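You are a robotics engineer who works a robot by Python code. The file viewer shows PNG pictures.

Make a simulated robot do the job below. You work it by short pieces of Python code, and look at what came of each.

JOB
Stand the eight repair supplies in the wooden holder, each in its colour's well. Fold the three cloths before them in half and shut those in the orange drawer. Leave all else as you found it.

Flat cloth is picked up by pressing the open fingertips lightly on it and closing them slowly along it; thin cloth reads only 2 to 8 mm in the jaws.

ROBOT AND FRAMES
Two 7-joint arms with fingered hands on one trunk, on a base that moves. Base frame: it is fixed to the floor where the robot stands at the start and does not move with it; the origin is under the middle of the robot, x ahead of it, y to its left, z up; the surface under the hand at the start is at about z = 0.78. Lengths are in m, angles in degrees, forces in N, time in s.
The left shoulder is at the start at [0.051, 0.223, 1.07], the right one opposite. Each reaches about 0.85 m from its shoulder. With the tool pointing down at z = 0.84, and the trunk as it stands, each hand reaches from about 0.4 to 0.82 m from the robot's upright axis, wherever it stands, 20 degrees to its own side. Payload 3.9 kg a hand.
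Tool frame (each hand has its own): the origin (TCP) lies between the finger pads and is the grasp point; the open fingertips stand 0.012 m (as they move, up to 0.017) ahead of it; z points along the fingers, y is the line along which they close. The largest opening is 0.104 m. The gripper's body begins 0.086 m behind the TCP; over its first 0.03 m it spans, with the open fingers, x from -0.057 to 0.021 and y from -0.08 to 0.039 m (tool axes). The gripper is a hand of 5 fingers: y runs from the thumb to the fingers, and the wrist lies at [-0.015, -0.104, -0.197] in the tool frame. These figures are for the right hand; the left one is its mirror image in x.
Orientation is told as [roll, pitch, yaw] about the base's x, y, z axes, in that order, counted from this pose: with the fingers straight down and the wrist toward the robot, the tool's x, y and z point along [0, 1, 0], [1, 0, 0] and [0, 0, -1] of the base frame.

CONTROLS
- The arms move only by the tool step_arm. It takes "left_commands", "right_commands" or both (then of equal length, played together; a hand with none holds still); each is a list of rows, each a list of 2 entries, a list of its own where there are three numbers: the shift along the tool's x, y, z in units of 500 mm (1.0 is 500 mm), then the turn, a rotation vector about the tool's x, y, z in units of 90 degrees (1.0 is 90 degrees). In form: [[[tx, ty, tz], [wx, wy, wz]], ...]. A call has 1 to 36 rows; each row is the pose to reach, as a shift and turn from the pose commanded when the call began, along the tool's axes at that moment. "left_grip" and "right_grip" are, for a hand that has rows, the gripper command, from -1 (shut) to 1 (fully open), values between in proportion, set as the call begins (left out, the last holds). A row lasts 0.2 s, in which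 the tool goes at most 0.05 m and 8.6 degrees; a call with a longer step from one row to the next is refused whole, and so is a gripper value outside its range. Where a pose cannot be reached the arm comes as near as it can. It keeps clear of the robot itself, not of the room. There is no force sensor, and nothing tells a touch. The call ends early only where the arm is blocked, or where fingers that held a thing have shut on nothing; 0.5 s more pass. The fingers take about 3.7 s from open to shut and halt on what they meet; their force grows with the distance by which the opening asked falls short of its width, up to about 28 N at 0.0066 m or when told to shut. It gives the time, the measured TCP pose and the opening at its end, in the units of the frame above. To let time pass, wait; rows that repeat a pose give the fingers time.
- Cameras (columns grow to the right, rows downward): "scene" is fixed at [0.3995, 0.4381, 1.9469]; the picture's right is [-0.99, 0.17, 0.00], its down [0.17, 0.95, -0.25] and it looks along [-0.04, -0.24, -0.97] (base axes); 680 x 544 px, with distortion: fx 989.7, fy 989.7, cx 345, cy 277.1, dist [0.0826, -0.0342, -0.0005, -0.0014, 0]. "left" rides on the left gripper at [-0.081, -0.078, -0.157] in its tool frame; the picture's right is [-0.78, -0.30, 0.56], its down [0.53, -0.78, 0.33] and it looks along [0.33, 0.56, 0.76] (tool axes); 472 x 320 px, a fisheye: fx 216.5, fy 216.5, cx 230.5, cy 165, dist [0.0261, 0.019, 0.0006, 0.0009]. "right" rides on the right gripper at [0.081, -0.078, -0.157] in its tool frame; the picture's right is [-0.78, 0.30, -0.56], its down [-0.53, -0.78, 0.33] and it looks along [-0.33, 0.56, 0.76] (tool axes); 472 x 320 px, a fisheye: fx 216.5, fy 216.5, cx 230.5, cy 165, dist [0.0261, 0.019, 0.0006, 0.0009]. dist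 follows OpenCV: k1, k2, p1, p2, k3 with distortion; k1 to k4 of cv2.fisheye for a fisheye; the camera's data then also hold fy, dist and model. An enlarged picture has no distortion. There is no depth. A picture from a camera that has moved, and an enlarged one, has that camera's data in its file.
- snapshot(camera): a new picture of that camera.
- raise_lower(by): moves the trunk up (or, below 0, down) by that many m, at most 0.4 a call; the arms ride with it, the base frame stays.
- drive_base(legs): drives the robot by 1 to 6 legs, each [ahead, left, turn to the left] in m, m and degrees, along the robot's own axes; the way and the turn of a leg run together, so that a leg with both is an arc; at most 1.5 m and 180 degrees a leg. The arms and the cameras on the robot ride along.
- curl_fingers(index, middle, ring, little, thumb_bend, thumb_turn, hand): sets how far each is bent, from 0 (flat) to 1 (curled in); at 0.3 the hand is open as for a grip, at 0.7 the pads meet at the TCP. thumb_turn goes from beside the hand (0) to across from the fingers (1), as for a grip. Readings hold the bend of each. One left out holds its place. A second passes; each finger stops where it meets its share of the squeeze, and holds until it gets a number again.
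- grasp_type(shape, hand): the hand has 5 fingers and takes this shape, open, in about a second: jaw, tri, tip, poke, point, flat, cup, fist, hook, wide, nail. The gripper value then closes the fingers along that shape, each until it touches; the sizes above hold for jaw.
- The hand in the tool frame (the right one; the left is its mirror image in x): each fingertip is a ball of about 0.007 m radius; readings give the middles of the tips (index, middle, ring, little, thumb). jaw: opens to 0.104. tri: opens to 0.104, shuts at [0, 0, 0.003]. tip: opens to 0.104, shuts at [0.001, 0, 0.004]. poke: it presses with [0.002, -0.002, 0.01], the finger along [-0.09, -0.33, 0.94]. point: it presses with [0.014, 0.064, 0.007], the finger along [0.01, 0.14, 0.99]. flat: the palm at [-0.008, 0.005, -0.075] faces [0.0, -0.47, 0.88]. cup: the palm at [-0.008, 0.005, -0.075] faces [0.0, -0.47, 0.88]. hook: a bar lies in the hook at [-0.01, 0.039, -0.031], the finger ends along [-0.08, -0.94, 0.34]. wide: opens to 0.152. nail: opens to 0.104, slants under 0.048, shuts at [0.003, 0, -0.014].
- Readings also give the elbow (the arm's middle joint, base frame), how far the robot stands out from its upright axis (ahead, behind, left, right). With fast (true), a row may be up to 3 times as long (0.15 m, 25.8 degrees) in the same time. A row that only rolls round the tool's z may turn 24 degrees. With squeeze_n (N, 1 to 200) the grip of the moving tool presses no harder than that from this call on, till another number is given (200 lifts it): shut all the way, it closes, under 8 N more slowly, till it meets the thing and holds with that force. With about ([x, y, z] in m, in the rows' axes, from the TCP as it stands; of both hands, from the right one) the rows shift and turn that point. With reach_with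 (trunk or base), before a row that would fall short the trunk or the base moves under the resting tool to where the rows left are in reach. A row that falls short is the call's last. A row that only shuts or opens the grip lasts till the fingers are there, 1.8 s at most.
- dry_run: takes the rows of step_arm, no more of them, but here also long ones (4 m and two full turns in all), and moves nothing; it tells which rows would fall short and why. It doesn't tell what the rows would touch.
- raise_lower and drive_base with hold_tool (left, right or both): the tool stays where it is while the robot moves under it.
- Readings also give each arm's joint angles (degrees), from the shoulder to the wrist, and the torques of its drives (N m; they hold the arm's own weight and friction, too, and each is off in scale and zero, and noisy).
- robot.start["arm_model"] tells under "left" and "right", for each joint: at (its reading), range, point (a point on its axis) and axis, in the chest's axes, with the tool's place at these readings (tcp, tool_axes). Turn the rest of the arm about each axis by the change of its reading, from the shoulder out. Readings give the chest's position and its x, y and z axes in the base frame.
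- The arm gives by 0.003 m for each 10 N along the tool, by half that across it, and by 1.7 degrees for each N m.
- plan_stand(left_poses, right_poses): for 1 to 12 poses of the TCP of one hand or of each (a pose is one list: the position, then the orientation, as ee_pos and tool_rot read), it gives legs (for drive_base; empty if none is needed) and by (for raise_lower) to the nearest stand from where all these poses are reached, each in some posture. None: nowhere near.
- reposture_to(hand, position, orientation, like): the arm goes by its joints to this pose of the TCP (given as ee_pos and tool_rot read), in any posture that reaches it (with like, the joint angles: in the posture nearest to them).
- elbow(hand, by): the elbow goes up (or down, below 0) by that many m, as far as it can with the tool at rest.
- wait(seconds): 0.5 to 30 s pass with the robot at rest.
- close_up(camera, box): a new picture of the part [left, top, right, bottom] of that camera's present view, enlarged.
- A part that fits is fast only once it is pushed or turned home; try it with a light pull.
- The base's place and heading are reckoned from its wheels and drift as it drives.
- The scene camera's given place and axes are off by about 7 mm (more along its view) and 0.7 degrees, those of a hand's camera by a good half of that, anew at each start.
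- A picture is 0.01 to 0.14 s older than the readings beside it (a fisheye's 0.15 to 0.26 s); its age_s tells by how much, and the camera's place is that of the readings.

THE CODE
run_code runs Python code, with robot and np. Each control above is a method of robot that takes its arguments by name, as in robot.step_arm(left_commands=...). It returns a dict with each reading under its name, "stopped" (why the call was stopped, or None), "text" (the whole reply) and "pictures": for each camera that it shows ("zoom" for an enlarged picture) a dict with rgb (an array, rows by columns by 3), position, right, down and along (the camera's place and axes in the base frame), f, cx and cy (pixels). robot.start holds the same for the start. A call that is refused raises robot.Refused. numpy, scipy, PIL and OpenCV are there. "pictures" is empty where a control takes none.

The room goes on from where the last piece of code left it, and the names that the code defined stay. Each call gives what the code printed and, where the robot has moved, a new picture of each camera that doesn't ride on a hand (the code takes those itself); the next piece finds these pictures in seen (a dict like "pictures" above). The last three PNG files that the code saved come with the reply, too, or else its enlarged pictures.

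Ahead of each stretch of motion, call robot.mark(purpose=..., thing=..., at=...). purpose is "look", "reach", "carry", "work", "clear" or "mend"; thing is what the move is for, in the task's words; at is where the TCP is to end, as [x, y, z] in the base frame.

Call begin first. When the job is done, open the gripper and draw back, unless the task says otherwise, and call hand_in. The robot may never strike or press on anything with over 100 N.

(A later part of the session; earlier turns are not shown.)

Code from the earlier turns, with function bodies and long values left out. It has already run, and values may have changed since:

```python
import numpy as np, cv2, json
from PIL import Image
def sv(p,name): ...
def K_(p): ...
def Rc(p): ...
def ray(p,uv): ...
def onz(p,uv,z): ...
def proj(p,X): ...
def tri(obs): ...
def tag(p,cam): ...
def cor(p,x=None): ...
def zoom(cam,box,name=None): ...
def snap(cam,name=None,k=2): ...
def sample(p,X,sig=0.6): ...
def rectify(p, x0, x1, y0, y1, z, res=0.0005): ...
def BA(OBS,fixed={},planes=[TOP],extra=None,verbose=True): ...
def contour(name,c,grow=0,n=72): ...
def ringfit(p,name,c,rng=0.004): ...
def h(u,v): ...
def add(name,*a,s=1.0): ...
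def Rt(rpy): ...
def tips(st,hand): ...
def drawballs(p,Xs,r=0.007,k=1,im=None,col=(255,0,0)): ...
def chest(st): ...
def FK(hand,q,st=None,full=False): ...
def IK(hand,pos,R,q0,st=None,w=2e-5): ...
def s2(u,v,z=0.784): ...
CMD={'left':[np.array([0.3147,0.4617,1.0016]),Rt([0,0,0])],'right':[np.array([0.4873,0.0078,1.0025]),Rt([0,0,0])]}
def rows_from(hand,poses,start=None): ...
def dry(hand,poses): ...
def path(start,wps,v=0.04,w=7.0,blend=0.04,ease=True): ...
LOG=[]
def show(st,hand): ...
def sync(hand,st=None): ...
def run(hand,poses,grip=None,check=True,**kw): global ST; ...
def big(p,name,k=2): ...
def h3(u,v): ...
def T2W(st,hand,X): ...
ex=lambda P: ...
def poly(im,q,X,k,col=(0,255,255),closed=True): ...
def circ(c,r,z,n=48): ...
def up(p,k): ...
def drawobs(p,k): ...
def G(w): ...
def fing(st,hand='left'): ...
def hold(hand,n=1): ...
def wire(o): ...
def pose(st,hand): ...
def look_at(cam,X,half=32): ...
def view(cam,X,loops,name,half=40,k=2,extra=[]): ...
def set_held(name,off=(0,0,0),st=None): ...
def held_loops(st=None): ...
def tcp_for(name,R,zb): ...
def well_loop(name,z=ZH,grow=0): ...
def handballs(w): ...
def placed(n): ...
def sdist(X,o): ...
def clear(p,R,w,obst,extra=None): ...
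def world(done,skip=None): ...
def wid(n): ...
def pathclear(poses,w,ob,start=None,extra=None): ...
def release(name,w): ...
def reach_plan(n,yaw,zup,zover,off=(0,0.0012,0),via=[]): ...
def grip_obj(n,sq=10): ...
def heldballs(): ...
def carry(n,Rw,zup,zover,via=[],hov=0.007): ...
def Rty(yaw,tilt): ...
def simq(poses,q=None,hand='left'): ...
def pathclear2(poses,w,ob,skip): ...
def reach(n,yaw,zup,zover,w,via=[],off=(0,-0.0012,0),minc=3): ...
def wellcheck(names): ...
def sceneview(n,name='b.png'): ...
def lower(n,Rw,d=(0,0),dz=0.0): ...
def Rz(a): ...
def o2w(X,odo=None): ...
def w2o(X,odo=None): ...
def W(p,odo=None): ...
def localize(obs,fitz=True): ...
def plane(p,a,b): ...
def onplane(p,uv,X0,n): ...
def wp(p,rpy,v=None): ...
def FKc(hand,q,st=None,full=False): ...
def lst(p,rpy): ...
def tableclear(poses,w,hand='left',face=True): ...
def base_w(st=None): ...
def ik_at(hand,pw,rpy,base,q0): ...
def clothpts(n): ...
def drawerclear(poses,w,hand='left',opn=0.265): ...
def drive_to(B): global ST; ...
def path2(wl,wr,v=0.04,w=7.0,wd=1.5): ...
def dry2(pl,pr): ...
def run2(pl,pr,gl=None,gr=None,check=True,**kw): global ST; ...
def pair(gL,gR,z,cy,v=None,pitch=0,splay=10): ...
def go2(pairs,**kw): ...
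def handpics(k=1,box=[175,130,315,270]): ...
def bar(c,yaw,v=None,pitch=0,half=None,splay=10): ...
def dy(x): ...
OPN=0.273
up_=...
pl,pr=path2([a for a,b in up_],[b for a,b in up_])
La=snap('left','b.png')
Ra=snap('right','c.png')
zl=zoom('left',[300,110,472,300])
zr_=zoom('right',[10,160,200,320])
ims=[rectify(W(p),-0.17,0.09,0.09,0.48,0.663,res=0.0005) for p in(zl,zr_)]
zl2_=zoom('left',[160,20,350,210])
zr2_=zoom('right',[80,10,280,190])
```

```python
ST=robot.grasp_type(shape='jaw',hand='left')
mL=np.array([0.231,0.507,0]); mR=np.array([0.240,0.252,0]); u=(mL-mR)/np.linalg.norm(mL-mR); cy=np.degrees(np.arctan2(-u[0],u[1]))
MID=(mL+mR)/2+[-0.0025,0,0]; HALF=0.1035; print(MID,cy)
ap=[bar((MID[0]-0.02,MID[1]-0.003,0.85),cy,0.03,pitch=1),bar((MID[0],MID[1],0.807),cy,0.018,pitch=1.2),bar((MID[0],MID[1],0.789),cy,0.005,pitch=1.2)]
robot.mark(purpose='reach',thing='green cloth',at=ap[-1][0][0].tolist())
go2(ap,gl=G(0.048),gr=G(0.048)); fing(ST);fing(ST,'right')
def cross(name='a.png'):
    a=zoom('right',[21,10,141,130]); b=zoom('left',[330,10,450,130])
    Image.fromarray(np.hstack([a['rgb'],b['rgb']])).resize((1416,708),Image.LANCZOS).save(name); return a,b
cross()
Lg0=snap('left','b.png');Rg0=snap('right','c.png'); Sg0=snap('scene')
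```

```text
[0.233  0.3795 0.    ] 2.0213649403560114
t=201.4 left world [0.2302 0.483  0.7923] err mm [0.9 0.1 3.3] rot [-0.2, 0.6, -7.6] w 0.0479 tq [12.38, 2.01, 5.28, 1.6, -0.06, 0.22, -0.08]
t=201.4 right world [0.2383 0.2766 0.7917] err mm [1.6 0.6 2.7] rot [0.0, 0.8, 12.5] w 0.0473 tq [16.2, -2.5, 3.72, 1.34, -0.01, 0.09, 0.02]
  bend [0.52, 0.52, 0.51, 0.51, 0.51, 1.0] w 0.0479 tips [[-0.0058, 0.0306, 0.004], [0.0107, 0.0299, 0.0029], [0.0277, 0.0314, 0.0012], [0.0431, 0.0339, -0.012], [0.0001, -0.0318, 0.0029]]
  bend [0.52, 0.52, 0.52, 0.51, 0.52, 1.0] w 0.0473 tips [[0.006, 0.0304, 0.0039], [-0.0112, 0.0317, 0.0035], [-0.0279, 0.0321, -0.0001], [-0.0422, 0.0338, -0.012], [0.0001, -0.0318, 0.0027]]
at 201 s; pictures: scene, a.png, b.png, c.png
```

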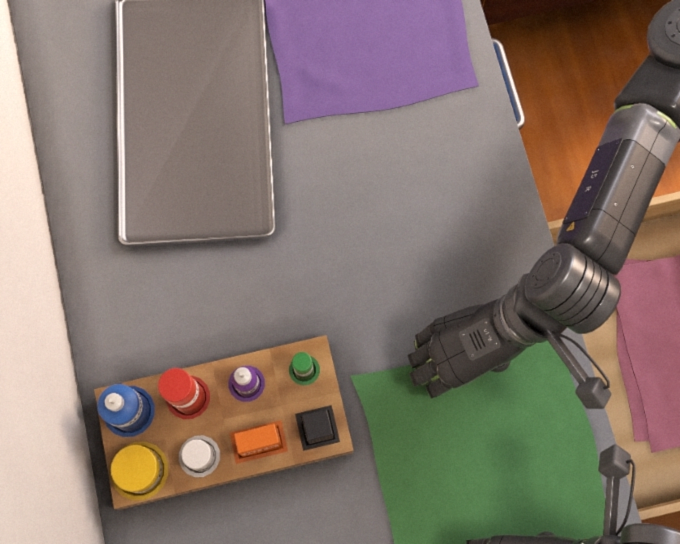

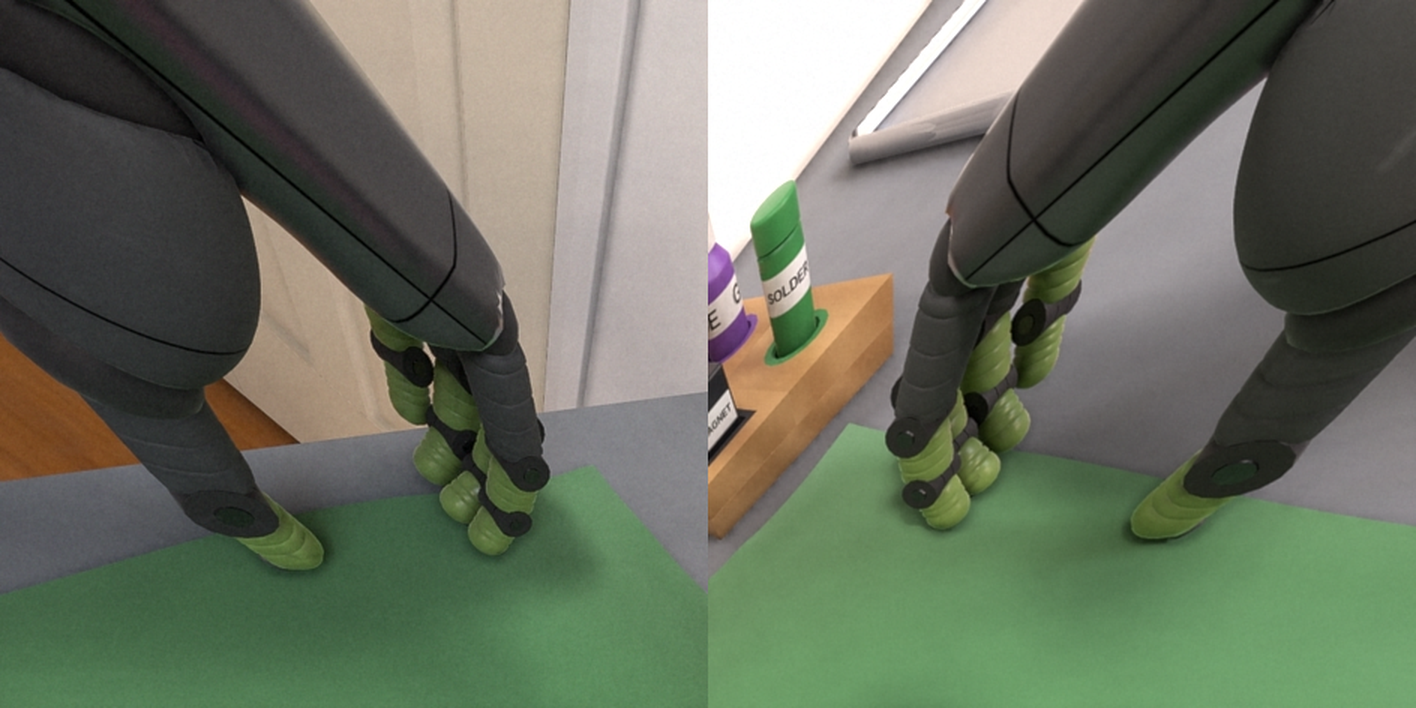

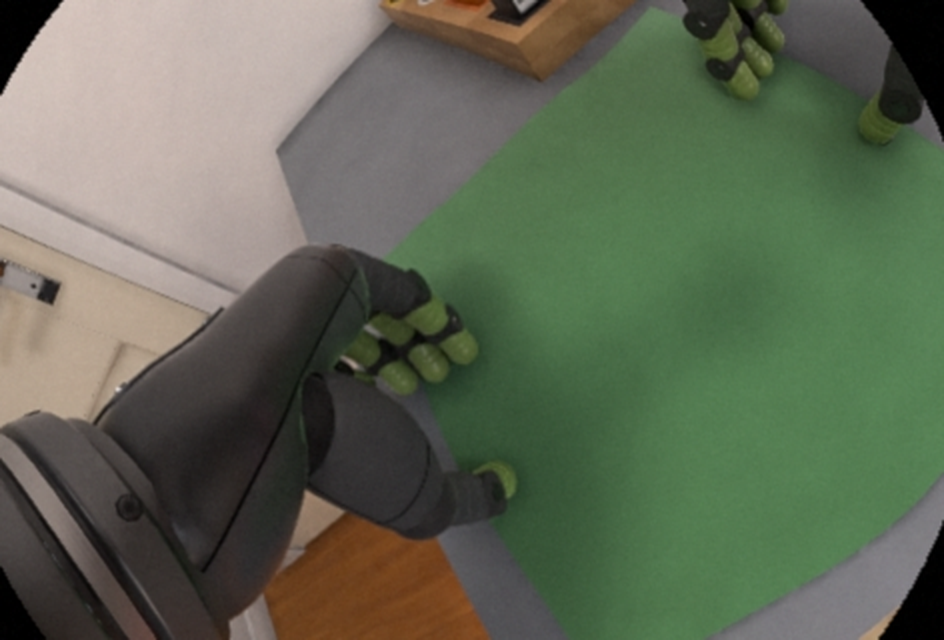

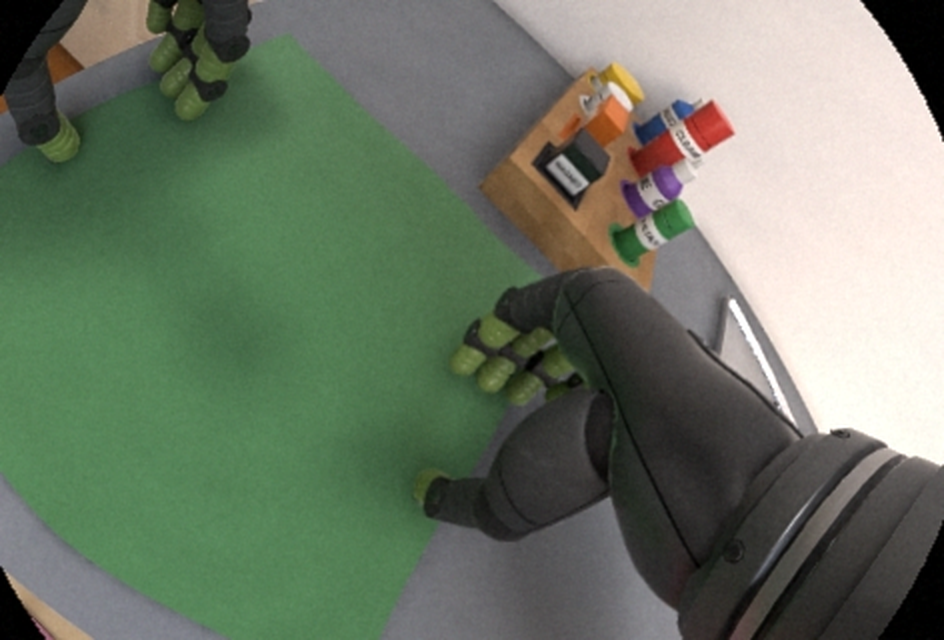

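```python
robot.mark(purpose='work',thing='green cloth',at=CMD['left'][0].tolist())
run2(hold('left',9),hold('right',9),gl=-1,gr=-1,squeeze_n=20); fing(ST);fing(ST,'right')
cross()
Lg1=snap('left','b.png');Rg1=snap('right','c.png'); Sg1=snap('scene')
```

```text
time: 204.7
left_ee_pos: [0.226, 0.49, 0.7941]
left_tool_rot: [-0.2, 0.4, -7.7]
left_gripper_width: 0.012
left_shape: jaw
left_bend: [0.61, 0.59, 0.62, 0.62, 0.7, 1.0]
left_fingertips: [[-0.0056, 0.0186, 0.004], [0.0113, 0.0228, 0.0019], [0.028, 0.0179, 0.0012], [0.0431, 0.0204, -0.0122], [0.0012, 0.0054, -0.0007]]
left_joint angles: [72.3, 43.0, -60.6, 77.8, 56.2, -61.9, 22.4]
left_joint torques: [14.64, 3.97, 6.87, 2.59, -0.26, 0.41, -0.03]
left_elbow: [-0.153, 0.64, 0.968]
right_ee_pos: [0.2357, 0.2849, 0.7937]
right_tool_rot: [-0.1, 0.8, 12.5]
right_gripper_width: 0.0
right_shape: jaw
right_bend: [0.67, 0.6, 0.71, 0.71, 0.7, 1.0]
right_fingertips: [[0.007, 0.0092, 0.0042], [-0.0113, 0.0203, 0.0041], [-0.0289, 0.0025, 0.0002], [-0.0421, 0.0049, -0.0126], [-0.0009, -0.0016, 0.0029]]
right_joint angles: [80.6, -1.6, -71.2, 55.2, 39.5, -68.2, 45.3]
right_joint torques: [17.4, -1.79, 4.81, 2.55, -0.09, -0.07, 0.05]
right_elbow: [-0.055, 0.013, 0.977]
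left joints allow a turn about the tool's z of: [70.0, -110.0]
right joints allow a turn about the tool's z of: [40.0, -60.0]
trunk travel left (down, up): [-0.192, 0.2]
robot x, y, heading: [-0.421, 0.1999, 1.1]
stands out: [0.72, 0.42, 0.51, 0.28]
chest position: [-0.4098, 0.2021, 1.0744]
chest axes: [[0.9891, 0.0221, -0.1453], [-0.0225, 0.9997, -0.0016], [0.1452, 0.0048, 0.9894]]
stopped in row 1 (right hand): the held thing left the tool; the commanded pose is now the measured one
Traceback (most recent call last):
  File "code94", line 3, in <module>
    run2(hold('left',9),hold('right',9),gl=-1,gr=-1,squeeze_n=20); fing(ST);fing(ST,'right')
    ~~~~^^^^^^^^^^^^^^^^^^^^^^^^^^^^^^^^^^^^^^^^^^^^^^^^^^^^^^^^^
  File "code72", line 27, in run2
    if ST['stopped']: print(ST['text']); sync('left');sync('right'); raise RuntimeError('stopped: '+str(ST['stopped']))
                                                                     ^^^^^^^^^^^^^^^^^^^^^^^^^^^^^^^^^^^^^^^^^^^^^^^^^^
RuntimeError: stopped: stopped in row 1 (right hand): the held thing left the tool; the commanded pose is now the measured one
at 205 s; pictures: scene
```

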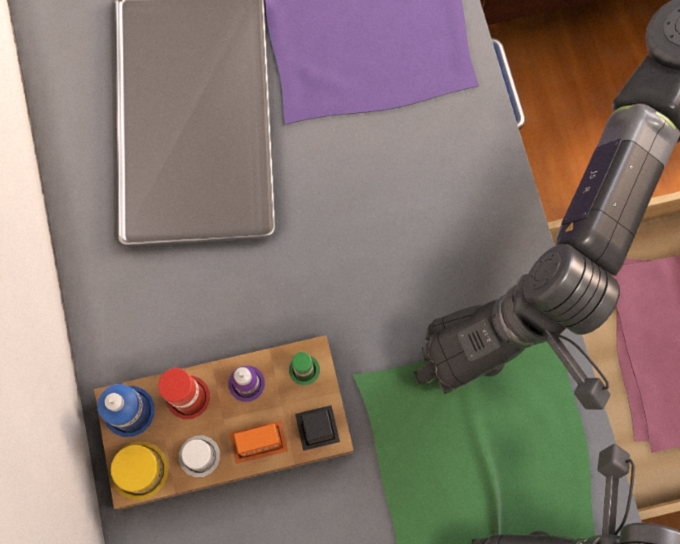

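```python
cross()
Lg1=snap('left','b.png');Rg1=snap('right','c.png'); Sg1=snap('scene')
```

```text
at 205 s; pictures: a.png, b.png, c.png
```

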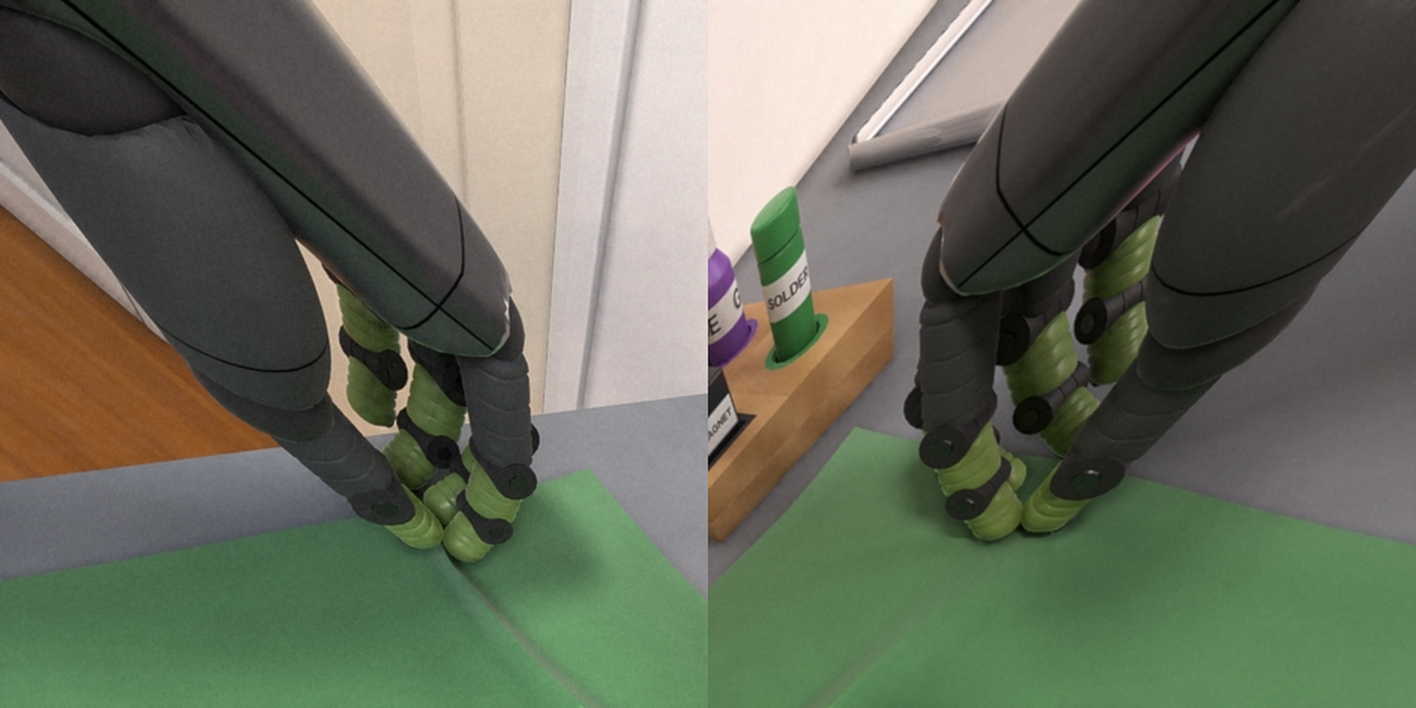

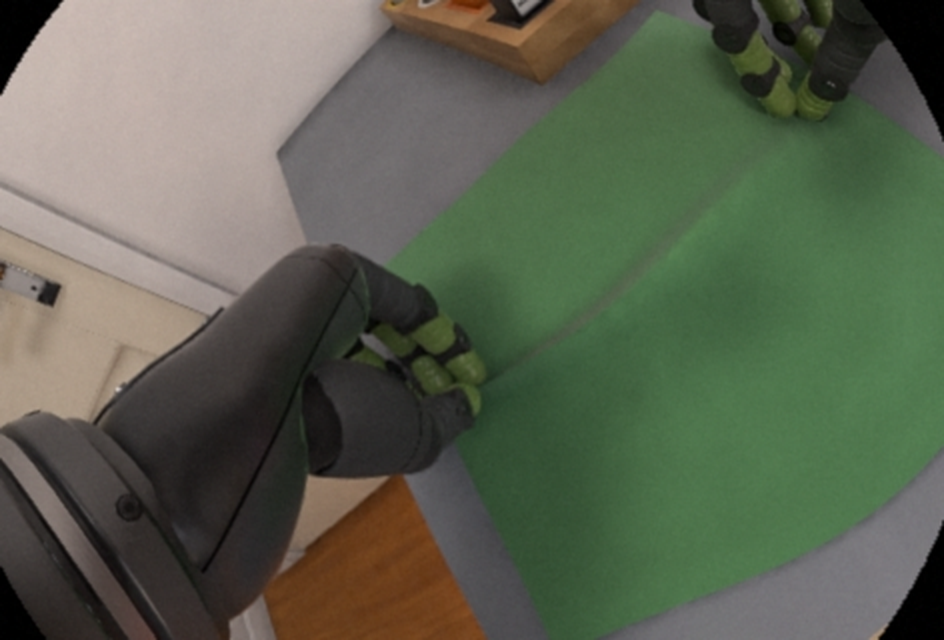

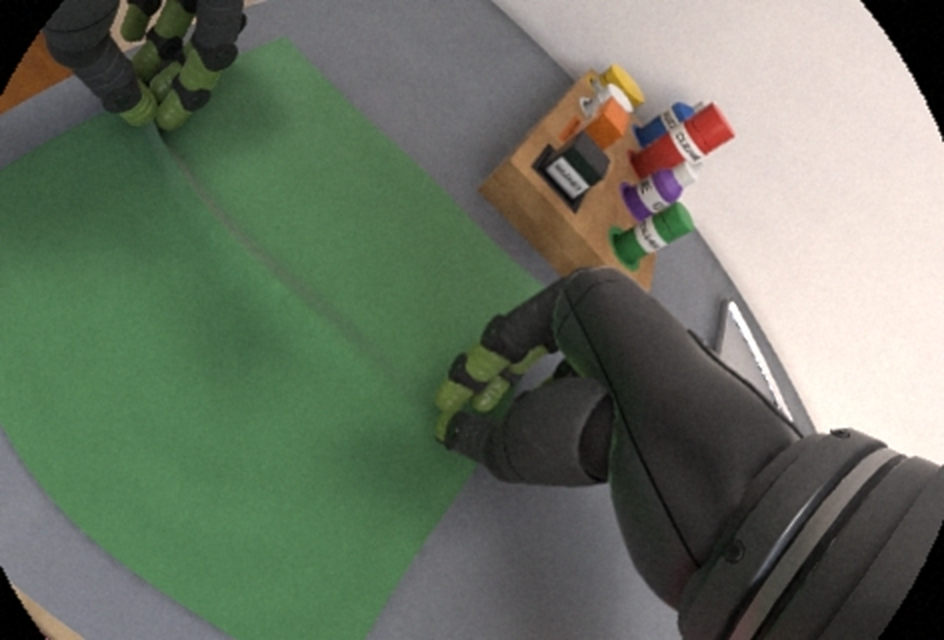

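```python
def gmask(p,col='green'):
    im=rectify(W(p),0.07,0.40,0.20,0.56,0.783,res=0.0005); return im
def edges(im):
    f=im.astype(float); m=(f[...,1]>1.25*f[...,0])&(f[...,1]>1.25*f[...,2]); return m
out=[]
for (a,b) in((Lg0,Lg1),(Rg0,Rg1),(Sg0,Sg1)):
    A=gmask(a);B=gmask(b).copy(); cs,_=cv2.findContours(edges(A).astype(np.uint8),cv2.RETR_EXTERNAL,cv2.CHAIN_APPROX_NONE)
    cv2.drawContours(B,[max(cs,key=len)],-1,(255,0,0),1); out.append(B)
Image.fromarray(np.hstack(out[:2])).save('a.png');Image.fromarray(out[2]).save('b.png')
```

```text
at 205 s; pictures: a.png, b.png
```

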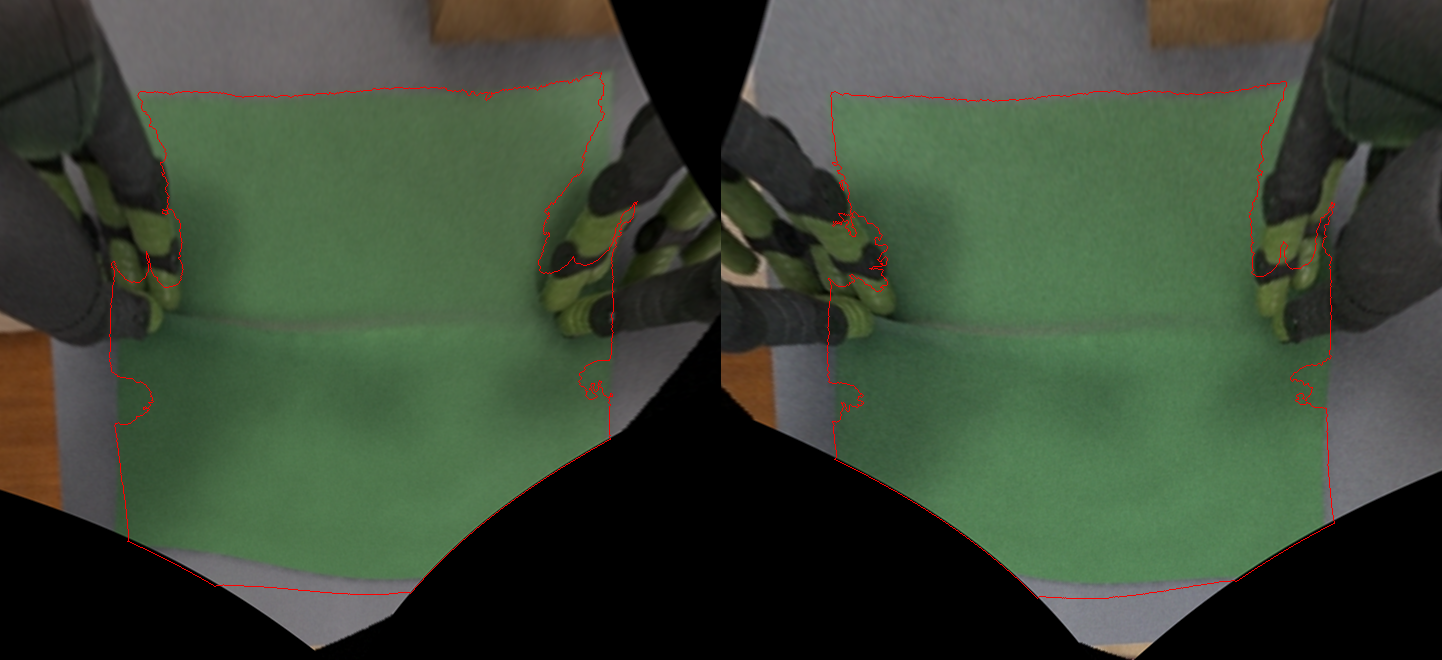

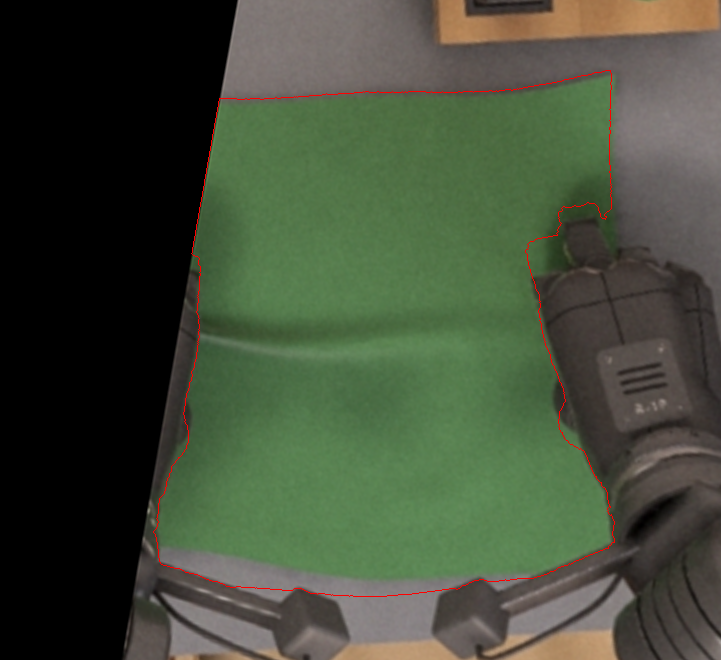

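```python
HL=o2w(CMD['left'][0]); HR=o2w(CMD['right'][0]); print(HL,HR)
robot.mark(purpose='mend',thing='green cloth',at=w2o(HR+[0,0,0.015]).tolist())
pl,pr=path2([(CMD['left'][0]+[0,0,0.028],CMD['left'][1],0.006)],[(CMD['right'][0]+[0,0,0.018],CMD['right'][1],0.006)])
try: run2(pl,pr,gl=-1,squeeze_n=20)
except RuntimeError as e: print(e)
fing(ST);fing(ST,'right'); cross()
```

```text
[0.2314 0.4822 0.7926] [0.2396 0.277  0.7922]
time: 206.3
left_ee_pos: [0.2252, 0.4907, 0.8208]
left_tool_rot: [-0.2, 0.5, -7.7]
left_gripper_width: 0.0015
left_shape: jaw
left_bend: [0.69, 0.64, 0.7, 0.71, 0.71, 1.0]
left_fingertips: [[-0.0059, 0.0081, 0.0049], [0.0114, 0.0148, 0.0046], [0.0289, 0.0054, 0.0009], [0.0427, 0.0074, -0.012], [0.0009, -0.0038, 0.0034]]
left_joint angles: [74.6, 43.5, -59.7, 79.0, 57.4, -65.1, 22.3]
left_joint torques: [15.9, 3.09, 7.53, 2.46, -0.21, 0.57, -0.04]
left_elbow: [-0.15, 0.642, 0.978]
right_ee_pos: [0.2344, 0.2845, 0.8095]
right_tool_rot: [-0.1, 1.0, 12.5]
right_gripper_width: 0.0023
right_shape: jaw
right_bend: [0.71, 0.63, 0.7, 0.7, 0.71, 1.0]
right_fingertips: [[0.0068, 0.0013, 0.0035], [-0.0112, 0.0173, 0.0027], [-0.0281, 0.0073, -0.0003], [-0.0429, 0.009, -0.012], [-0.0043, 0.0028, -0.0007]]
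right_joint angles: [83.7, -0.6, -74.2, 56.5, 43.5, -68.7, 46.8]
right_joint torques: [20.31, -1.84, 5.91, 1.87, -0.52, 0.47, 0.01]
right_elbow: [-0.05, 0.008, 0.993]
left joints allow a turn about the tool's z of: [70.0, -110.0]
right joints allow a turn about the tool's z of: [50.0, -60.0]
trunk travel left (down, up): [-0.192, 0.2]
robot x, y, heading: [-0.421, 0.1999, 1.1]
stands out: [0.72, 0.42, 0.52, 0.28]
chest position: [-0.4097, 0.2021, 1.0744]
chest axes: [[0.9891, 0.0221, -0.1455], [-0.0226, 0.9997, -0.0016], [0.1454, 0.0049, 0.9894]]
stopped in row 7 (left hand): the held thing left the tool; the commanded pose is now the measured one
stopped: stopped in row 7 (left hand): the held thing left the tool; the commanded pose is now the measured one
  bend [0.69, 0.64, 0.7, 0.71, 0.71, 1.0] w 0.0015 tips [[-0.0059, 0.0081, 0.0049], [0.0114, 0.0148, 0.0046], [0.0289, 0.0054, 0.0009], [0.0427, 0.0074, -0.012], [0.0009, -0.0038, 0.0034]]
  bend [0.71, 0.63, 0.7, 0.7, 0.71, 1.0] w 0.0023 tips [[0.0068, 0.0013, 0.0035], [-0.0112, 0.0173, 0.0027], [-0.0281, 0.0073, -0.0003], [-0.0429, 0.009, -0.012], [-0.0043, 0.0028, -0.0007]]
at 206 s; pictures: scene, a.png
```

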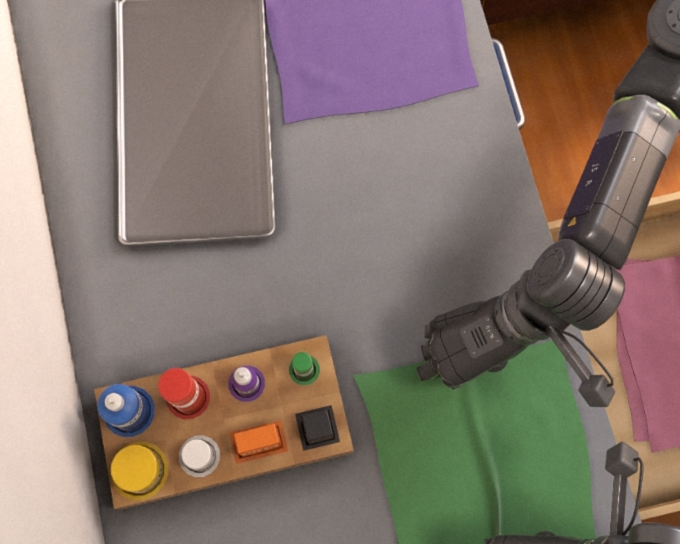

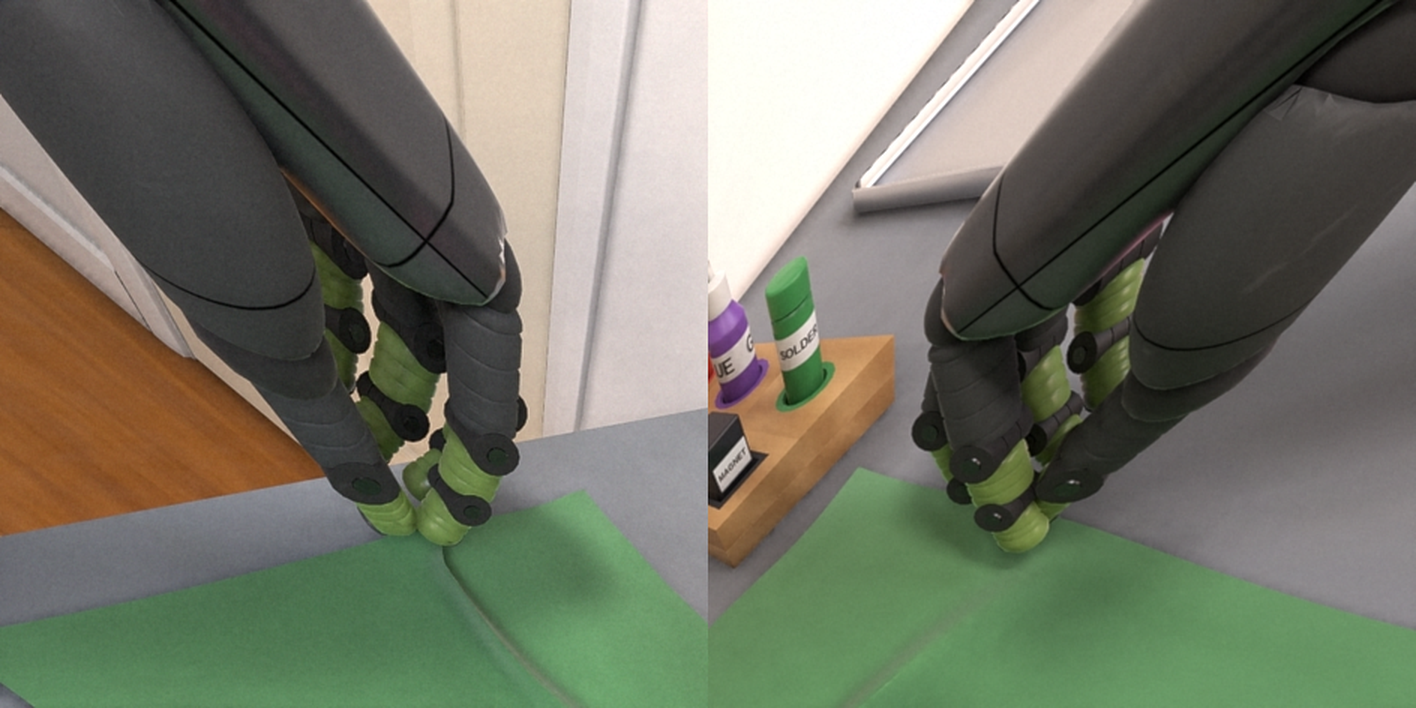

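```python
def topview(name='a.png',x0=0.07,x1=0.40,y0=0.20,y1=0.56,ref=None,z=0.783,edge=None):
    ps=[zoom('left',[170,0,472,320]) if False else snap('left'),snap('right'),snap('scene')]; out=[]
    for i,p in enumerate(ps):
        B=rectify(W(p),x0,x1,y0,y1,z,res=0.0006).copy()
        if ref is not None:
            A=rectify(W(ref[i]),x0,x1,y0,y1,z,res=0.0006); cs,_=cv2.findContours((edge or edges)(A).astype(np.uint8),cv2.RETR_EXTERNAL,cv2.CHAIN_APPROX_NONE)
            if cs: cv2.drawContours(B,[max(cs,key=len)],-1,(255,0,0),1)
        for x in np.arange(np.ceil(x0*20)/20,x1,0.05):
            v=int(round((x1-x)/0.0006)); cv2.line(B,(0,v),(14,v),(255,255,0),1); cv2.putText(B,f'{x:.2f}',(16,v+4),0,0.4,(255,255,0),1)
        out.append(B)
    Image.fromarray(np.hstack(out)).save(name); return ps
REF=[Lg0,Rg0,Sg0]
ps=topview(ref=REF)
```

```text
at 206 s; pictures: a.png
```

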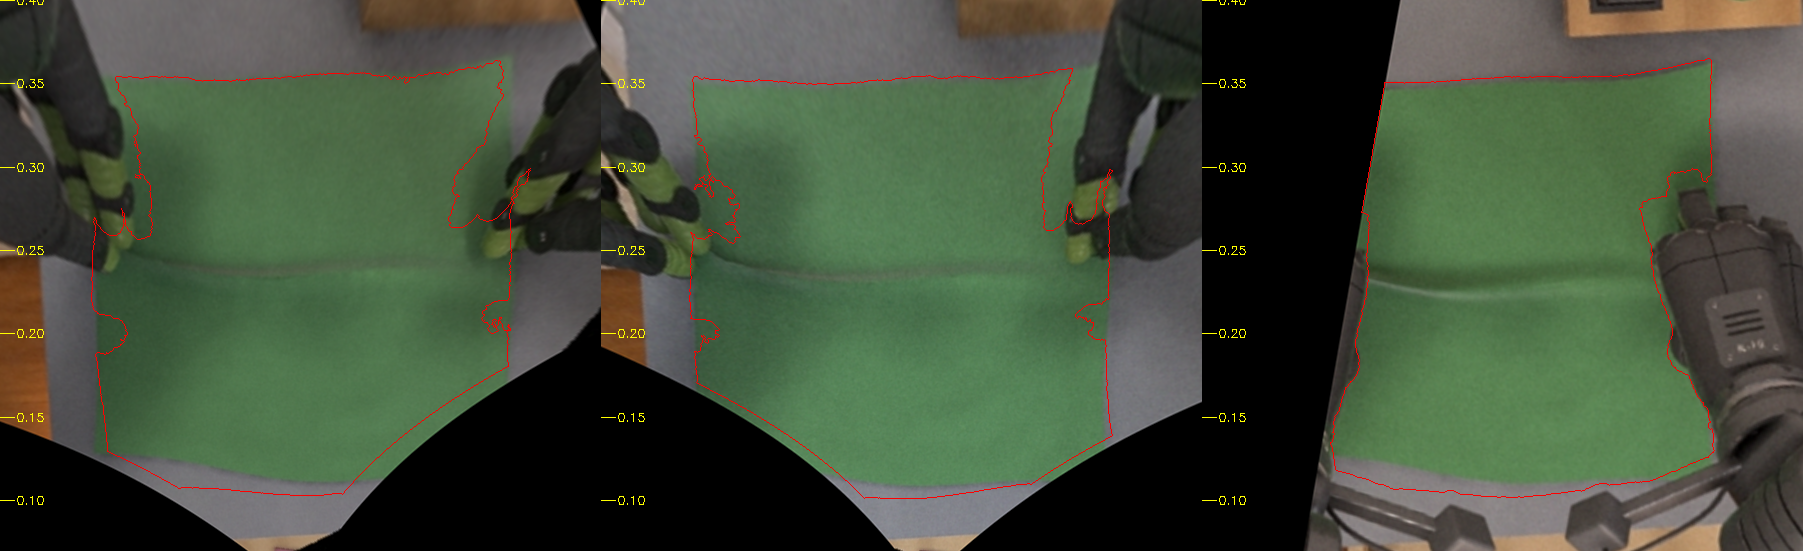

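```python
gL=np.array([0.239,0.483,0]); gR=np.array([0.238,0.277,0]); cy=0.5
def pr2(z,v,pL=0.4,pR=0.6): return wp(np.r_[gL[:2],z],(0,pL,cy-9),v),wp(np.r_[gR[:2],z],(0,pR,cy+10),v)
robot.mark(purpose='mend',thing='green cloth',at=w2o(np.r_[gL[:2],0.79]).tolist())
go2([pr2(0.805,0.0014),pr2(0.7903,0.005)],gl=G(0.074),gr=G(0.074)); fing(ST);fing(ST,'right')
REF2=[snap('left'),snap('right'),snap('scene')]
try: run2(hold('left',1),hold('right',1),gl=G(0.042),gr=G(0.042))
except RuntimeError as e: print(e)
fing(ST);fing(ST,'right')
ps=topview(ref=REF2); cross('b.png')
```

```text
t=211.0 left world [0.2391 0.4829 0.7924] err mm [ 0.1 -0.1  2.1] rot [0.3, 0.3, -8.1] w 0.0724 tq [13.53, 2.3, 6.01, 2.11, -0.21, 0.41, -0.01]
t=211.0 right world [0.238  0.2772 0.7915] err mm [0.  0.2 1.2] rot [0.0, 0.4, 11.0] w 0.0756 tq [18.35, -2.54, 4.96, 1.66, -0.35, 0.28, 0.08]
  bend [0.42, 0.42, 0.42, 0.44, 0.42, 0.99] w 0.0724 tips [[-0.0062, 0.0448, 0.0032], [0.0114, 0.0443, 0.0037], [0.0286, 0.044, -0.0004], [0.042, 0.0417, -0.011], [-0.0006, -0.0451, 0.0028]]
  bend [0.41, 0.41, 0.42, 0.42, 0.41, 0.99] w 0.0756 tips [[0.0059, 0.0438, 0.0039], [-0.0112, 0.0441, 0.003], [-0.0272, 0.044, 0.0011], [-0.0431, 0.0456, -0.0126], [-0.0008, -0.0446, 0.0034]]
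time: 213.4
left_ee_pos: [0.2331, 0.4909, 0.794]
left_tool_rot: [0.2, 0.5, -8.1]
left_gripper_width: 0.0431
left_shape: jaw
left_bend: [0.53, 0.55, 0.54, 0.54, 0.54, 1.0]
left_fingertips: [[-0.0059, 0.029, 0.0044], [0.011, 0.0275, 0.0038], [0.0268, 0.029, -0.0003], [0.0429, 0.031, -0.0121], [-0.0004, -0.0305, 0.0031]]
left_joint angles: [72.7, 41.6, -60.2, 75.3, 56.3, -61.9, 20.4]
left_joint torques: [14.72, 2.53, 6.34, 2.41, -0.36, 0.51, 0.02]
left_elbow: [-0.147, 0.634, 0.968]
right_ee_pos: [0.2343, 0.2851, 0.7933]
right_tool_rot: [0.0, 0.4, 11.0]
right_gripper_width: 0.0255
right_shape: jaw
right_bend: [0.61, 0.6, 0.65, 0.65, 0.61, 1.0]
right_fingertips: [[0.0057, 0.0199, 0.0025], [-0.0105, 0.0195, 0.0045], [-0.0265, 0.0141, 0.0], [-0.0426, 0.0165, -0.0122], [0.0004, -0.017, 0.0022]]
right_joint angles: [82.1, -1.0, -74.8, 55.9, 41.2, -67.6, 49.1]
right_joint torques: [18.49, -1.55, 5.31, 2.24, -0.48, 0.18, 0.09]
right_elbow: [-0.053, 0.011, 0.984]
left joints allow a turn about the tool's z of: [60.0, -110.0]
right joints allow a turn about the tool's z of: [40.0, -60.0]
trunk travel left (down, up): [-0.192, 0.2]
robot x, y, heading: [-0.4211, 0.1999, 1.1]
stands out: [0.73, 0.42, 0.51, 0.28]
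chest position: [-0.4103, 0.2021, 1.0744]
chest axes: [[0.9892, 0.0222, -0.145], [-0.0227, 0.9997, -0.0016], [0.1449, 0.0048, 0.9894]]
stopped in row 1 (left hand): the held thing left the tool; the commanded pose is now the measured one
stopped: stopped in row 1 (left hand): the held thing left the tool; the commanded pose is now the measured one
  bend [0.53, 0.55, 0.54, 0.54, 0.54, 1.0] w 0.0431 tips [[-0.0059, 0.029, 0.0044], [0.011, 0.0275, 0.0038], [0.0268, 0.029, -0.0003], [0.0429, 0.031, -0.0121], [-0.0004, -0.0305, 0.0031]]
  bend [0.61, 0.6, 0.65, 0.65, 0.61, 1.0] w 0.0255 tips [[0.0057, 0.0199, 0.0025], [-0.0105, 0.0195, 0.0045], [-0.0265, 0.0141, 0.0], [-0.0426, 0.0165, -0.0122], [0.0004, -0.017, 0.0022]]
at 214 s; pictures: scene, a.png, b.png
```

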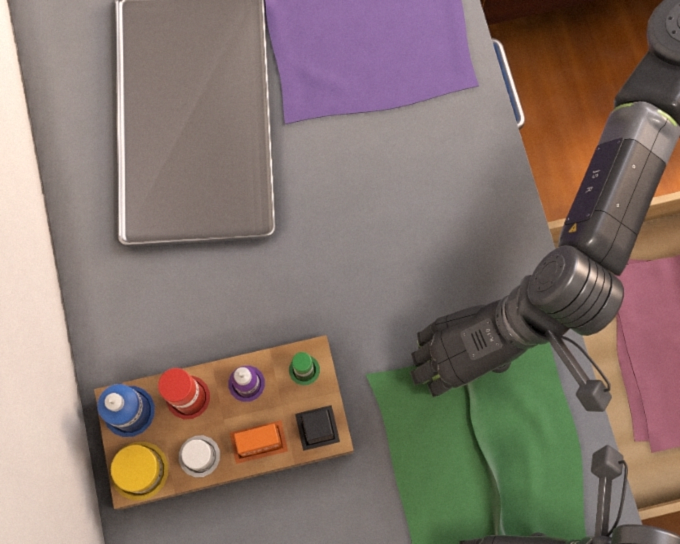

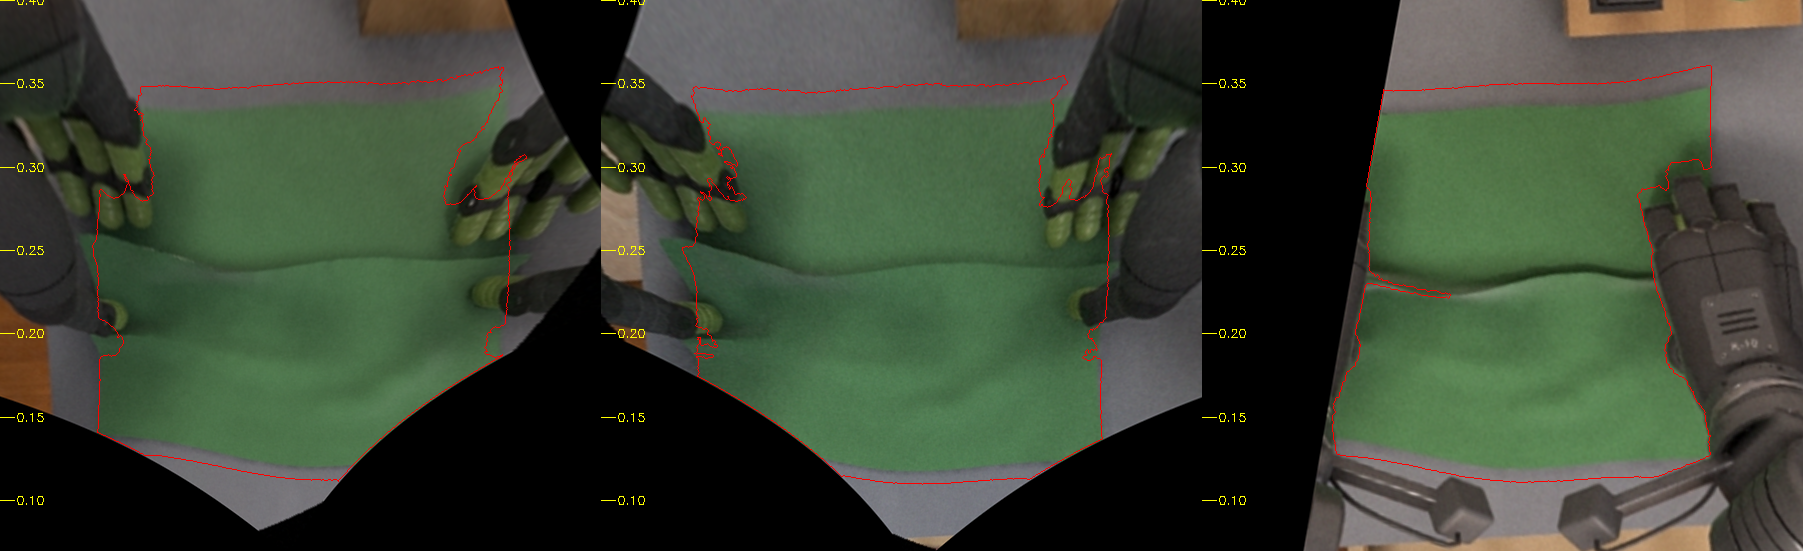

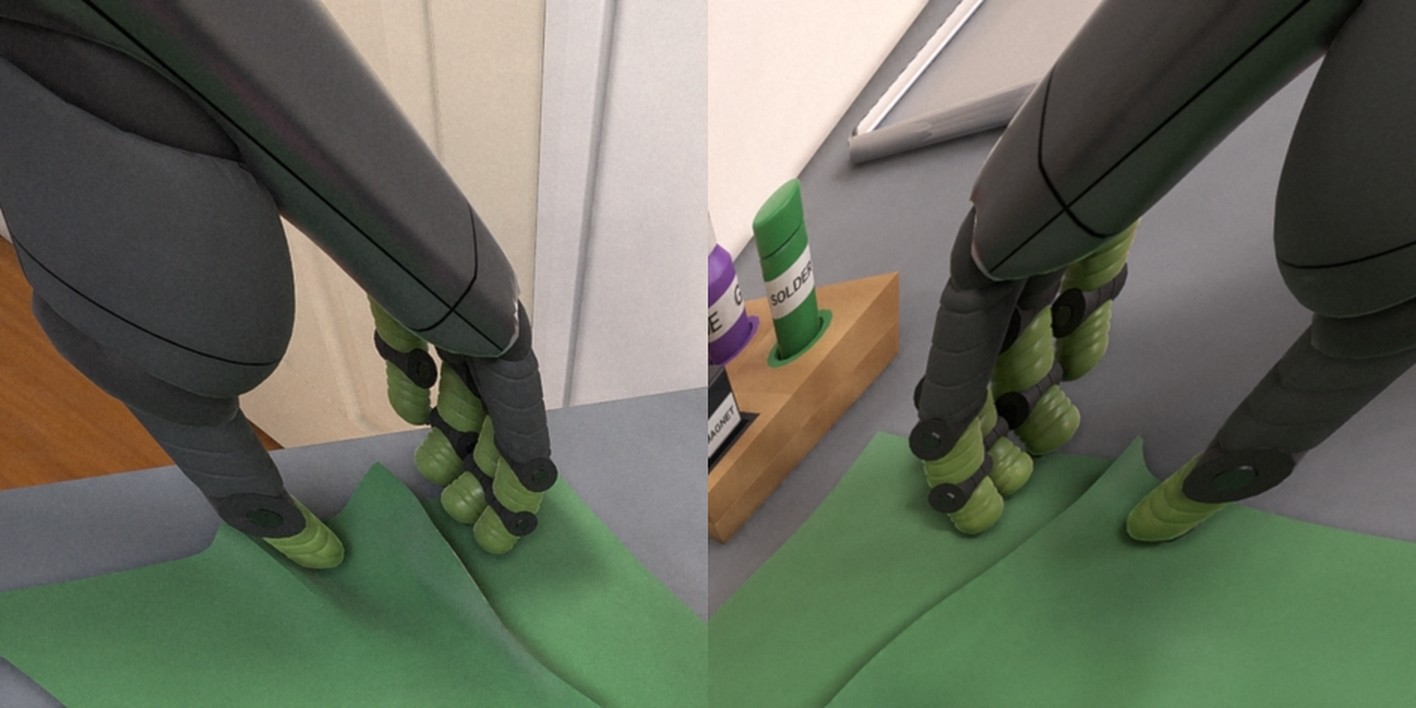

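```python
def safe2(pl,pr,**kw):
    global ST
    a=dict(left_commands=rows_from('left',pl),right_commands=rows_from('right',pr))
    if 'gl' in kw: a['left_grip']=float(kw.pop('gl'))
    if 'gr' in kw: a['right_grip']=float(kw.pop('gr'))
    ST=robot.step_arm(**a,**kw); LOG.append(ST)
    if ST['stopped']: print('STOPPED',ST['stopped']); sync('left');sync('right')
    else: CMD['left']=[pl[-1][0].copy(),pl[-1][1]];CMD['right']=[pr[-1][0].copy(),pr[-1][1]]
    for hnd in('left','right'): print(f"t={ST['time']} {hnd} world {o2w(ST[hnd+'_ee_pos'])} rot {ST[hnd+'_tool_rot']} w {ST[hnd+'_gripper_width']}"); fing(ST,hnd)
robot.mark(purpose='work',thing='green cloth',at=CMD['left'][0].tolist())
safe2([(CMD['left'][0]-[0,0,0.001],CMD['left'][1])]*9,[(CMD['right'][0]-[0,0,0.001],CMD['right'][1])]*9,gl=-1,gr=-1,squeeze_n=20)
ps=topview(ref=REF); cross('b.png')
```

```text
t=216.3 left world [0.239  0.4827 0.7932] rot [0.2, 0.5, -8.2] w 0.0
  bend [0.7, 0.7, 0.72, 0.72, 0.7, 1.0] w 0.0 tips [[-0.0054, 0.0042, 0.0043], [0.0114, 0.0063, 0.0036], [0.0279, -0.0003, 0.0003], [0.0425, 0.0004, -0.0123], [0.0003, -0.0123, 0.0038]]
t=216.3 right world [0.2385 0.2775 0.7922] rot [0.1, 0.4, 11.0] w 0.0
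  bend [0.71, 0.7, 0.72, 0.72, 0.66, 1.0] w 0.0 tips [[0.0065, 0.0009, 0.0045], [-0.0116, 0.0051, 0.0051], [-0.0273, -0.0006, 0.0004], [-0.0433, 0.0017, -0.0121], [0.0004, -0.0155, 0.0033]]
at 217 s; pictures: scene, a.png, b.png
```

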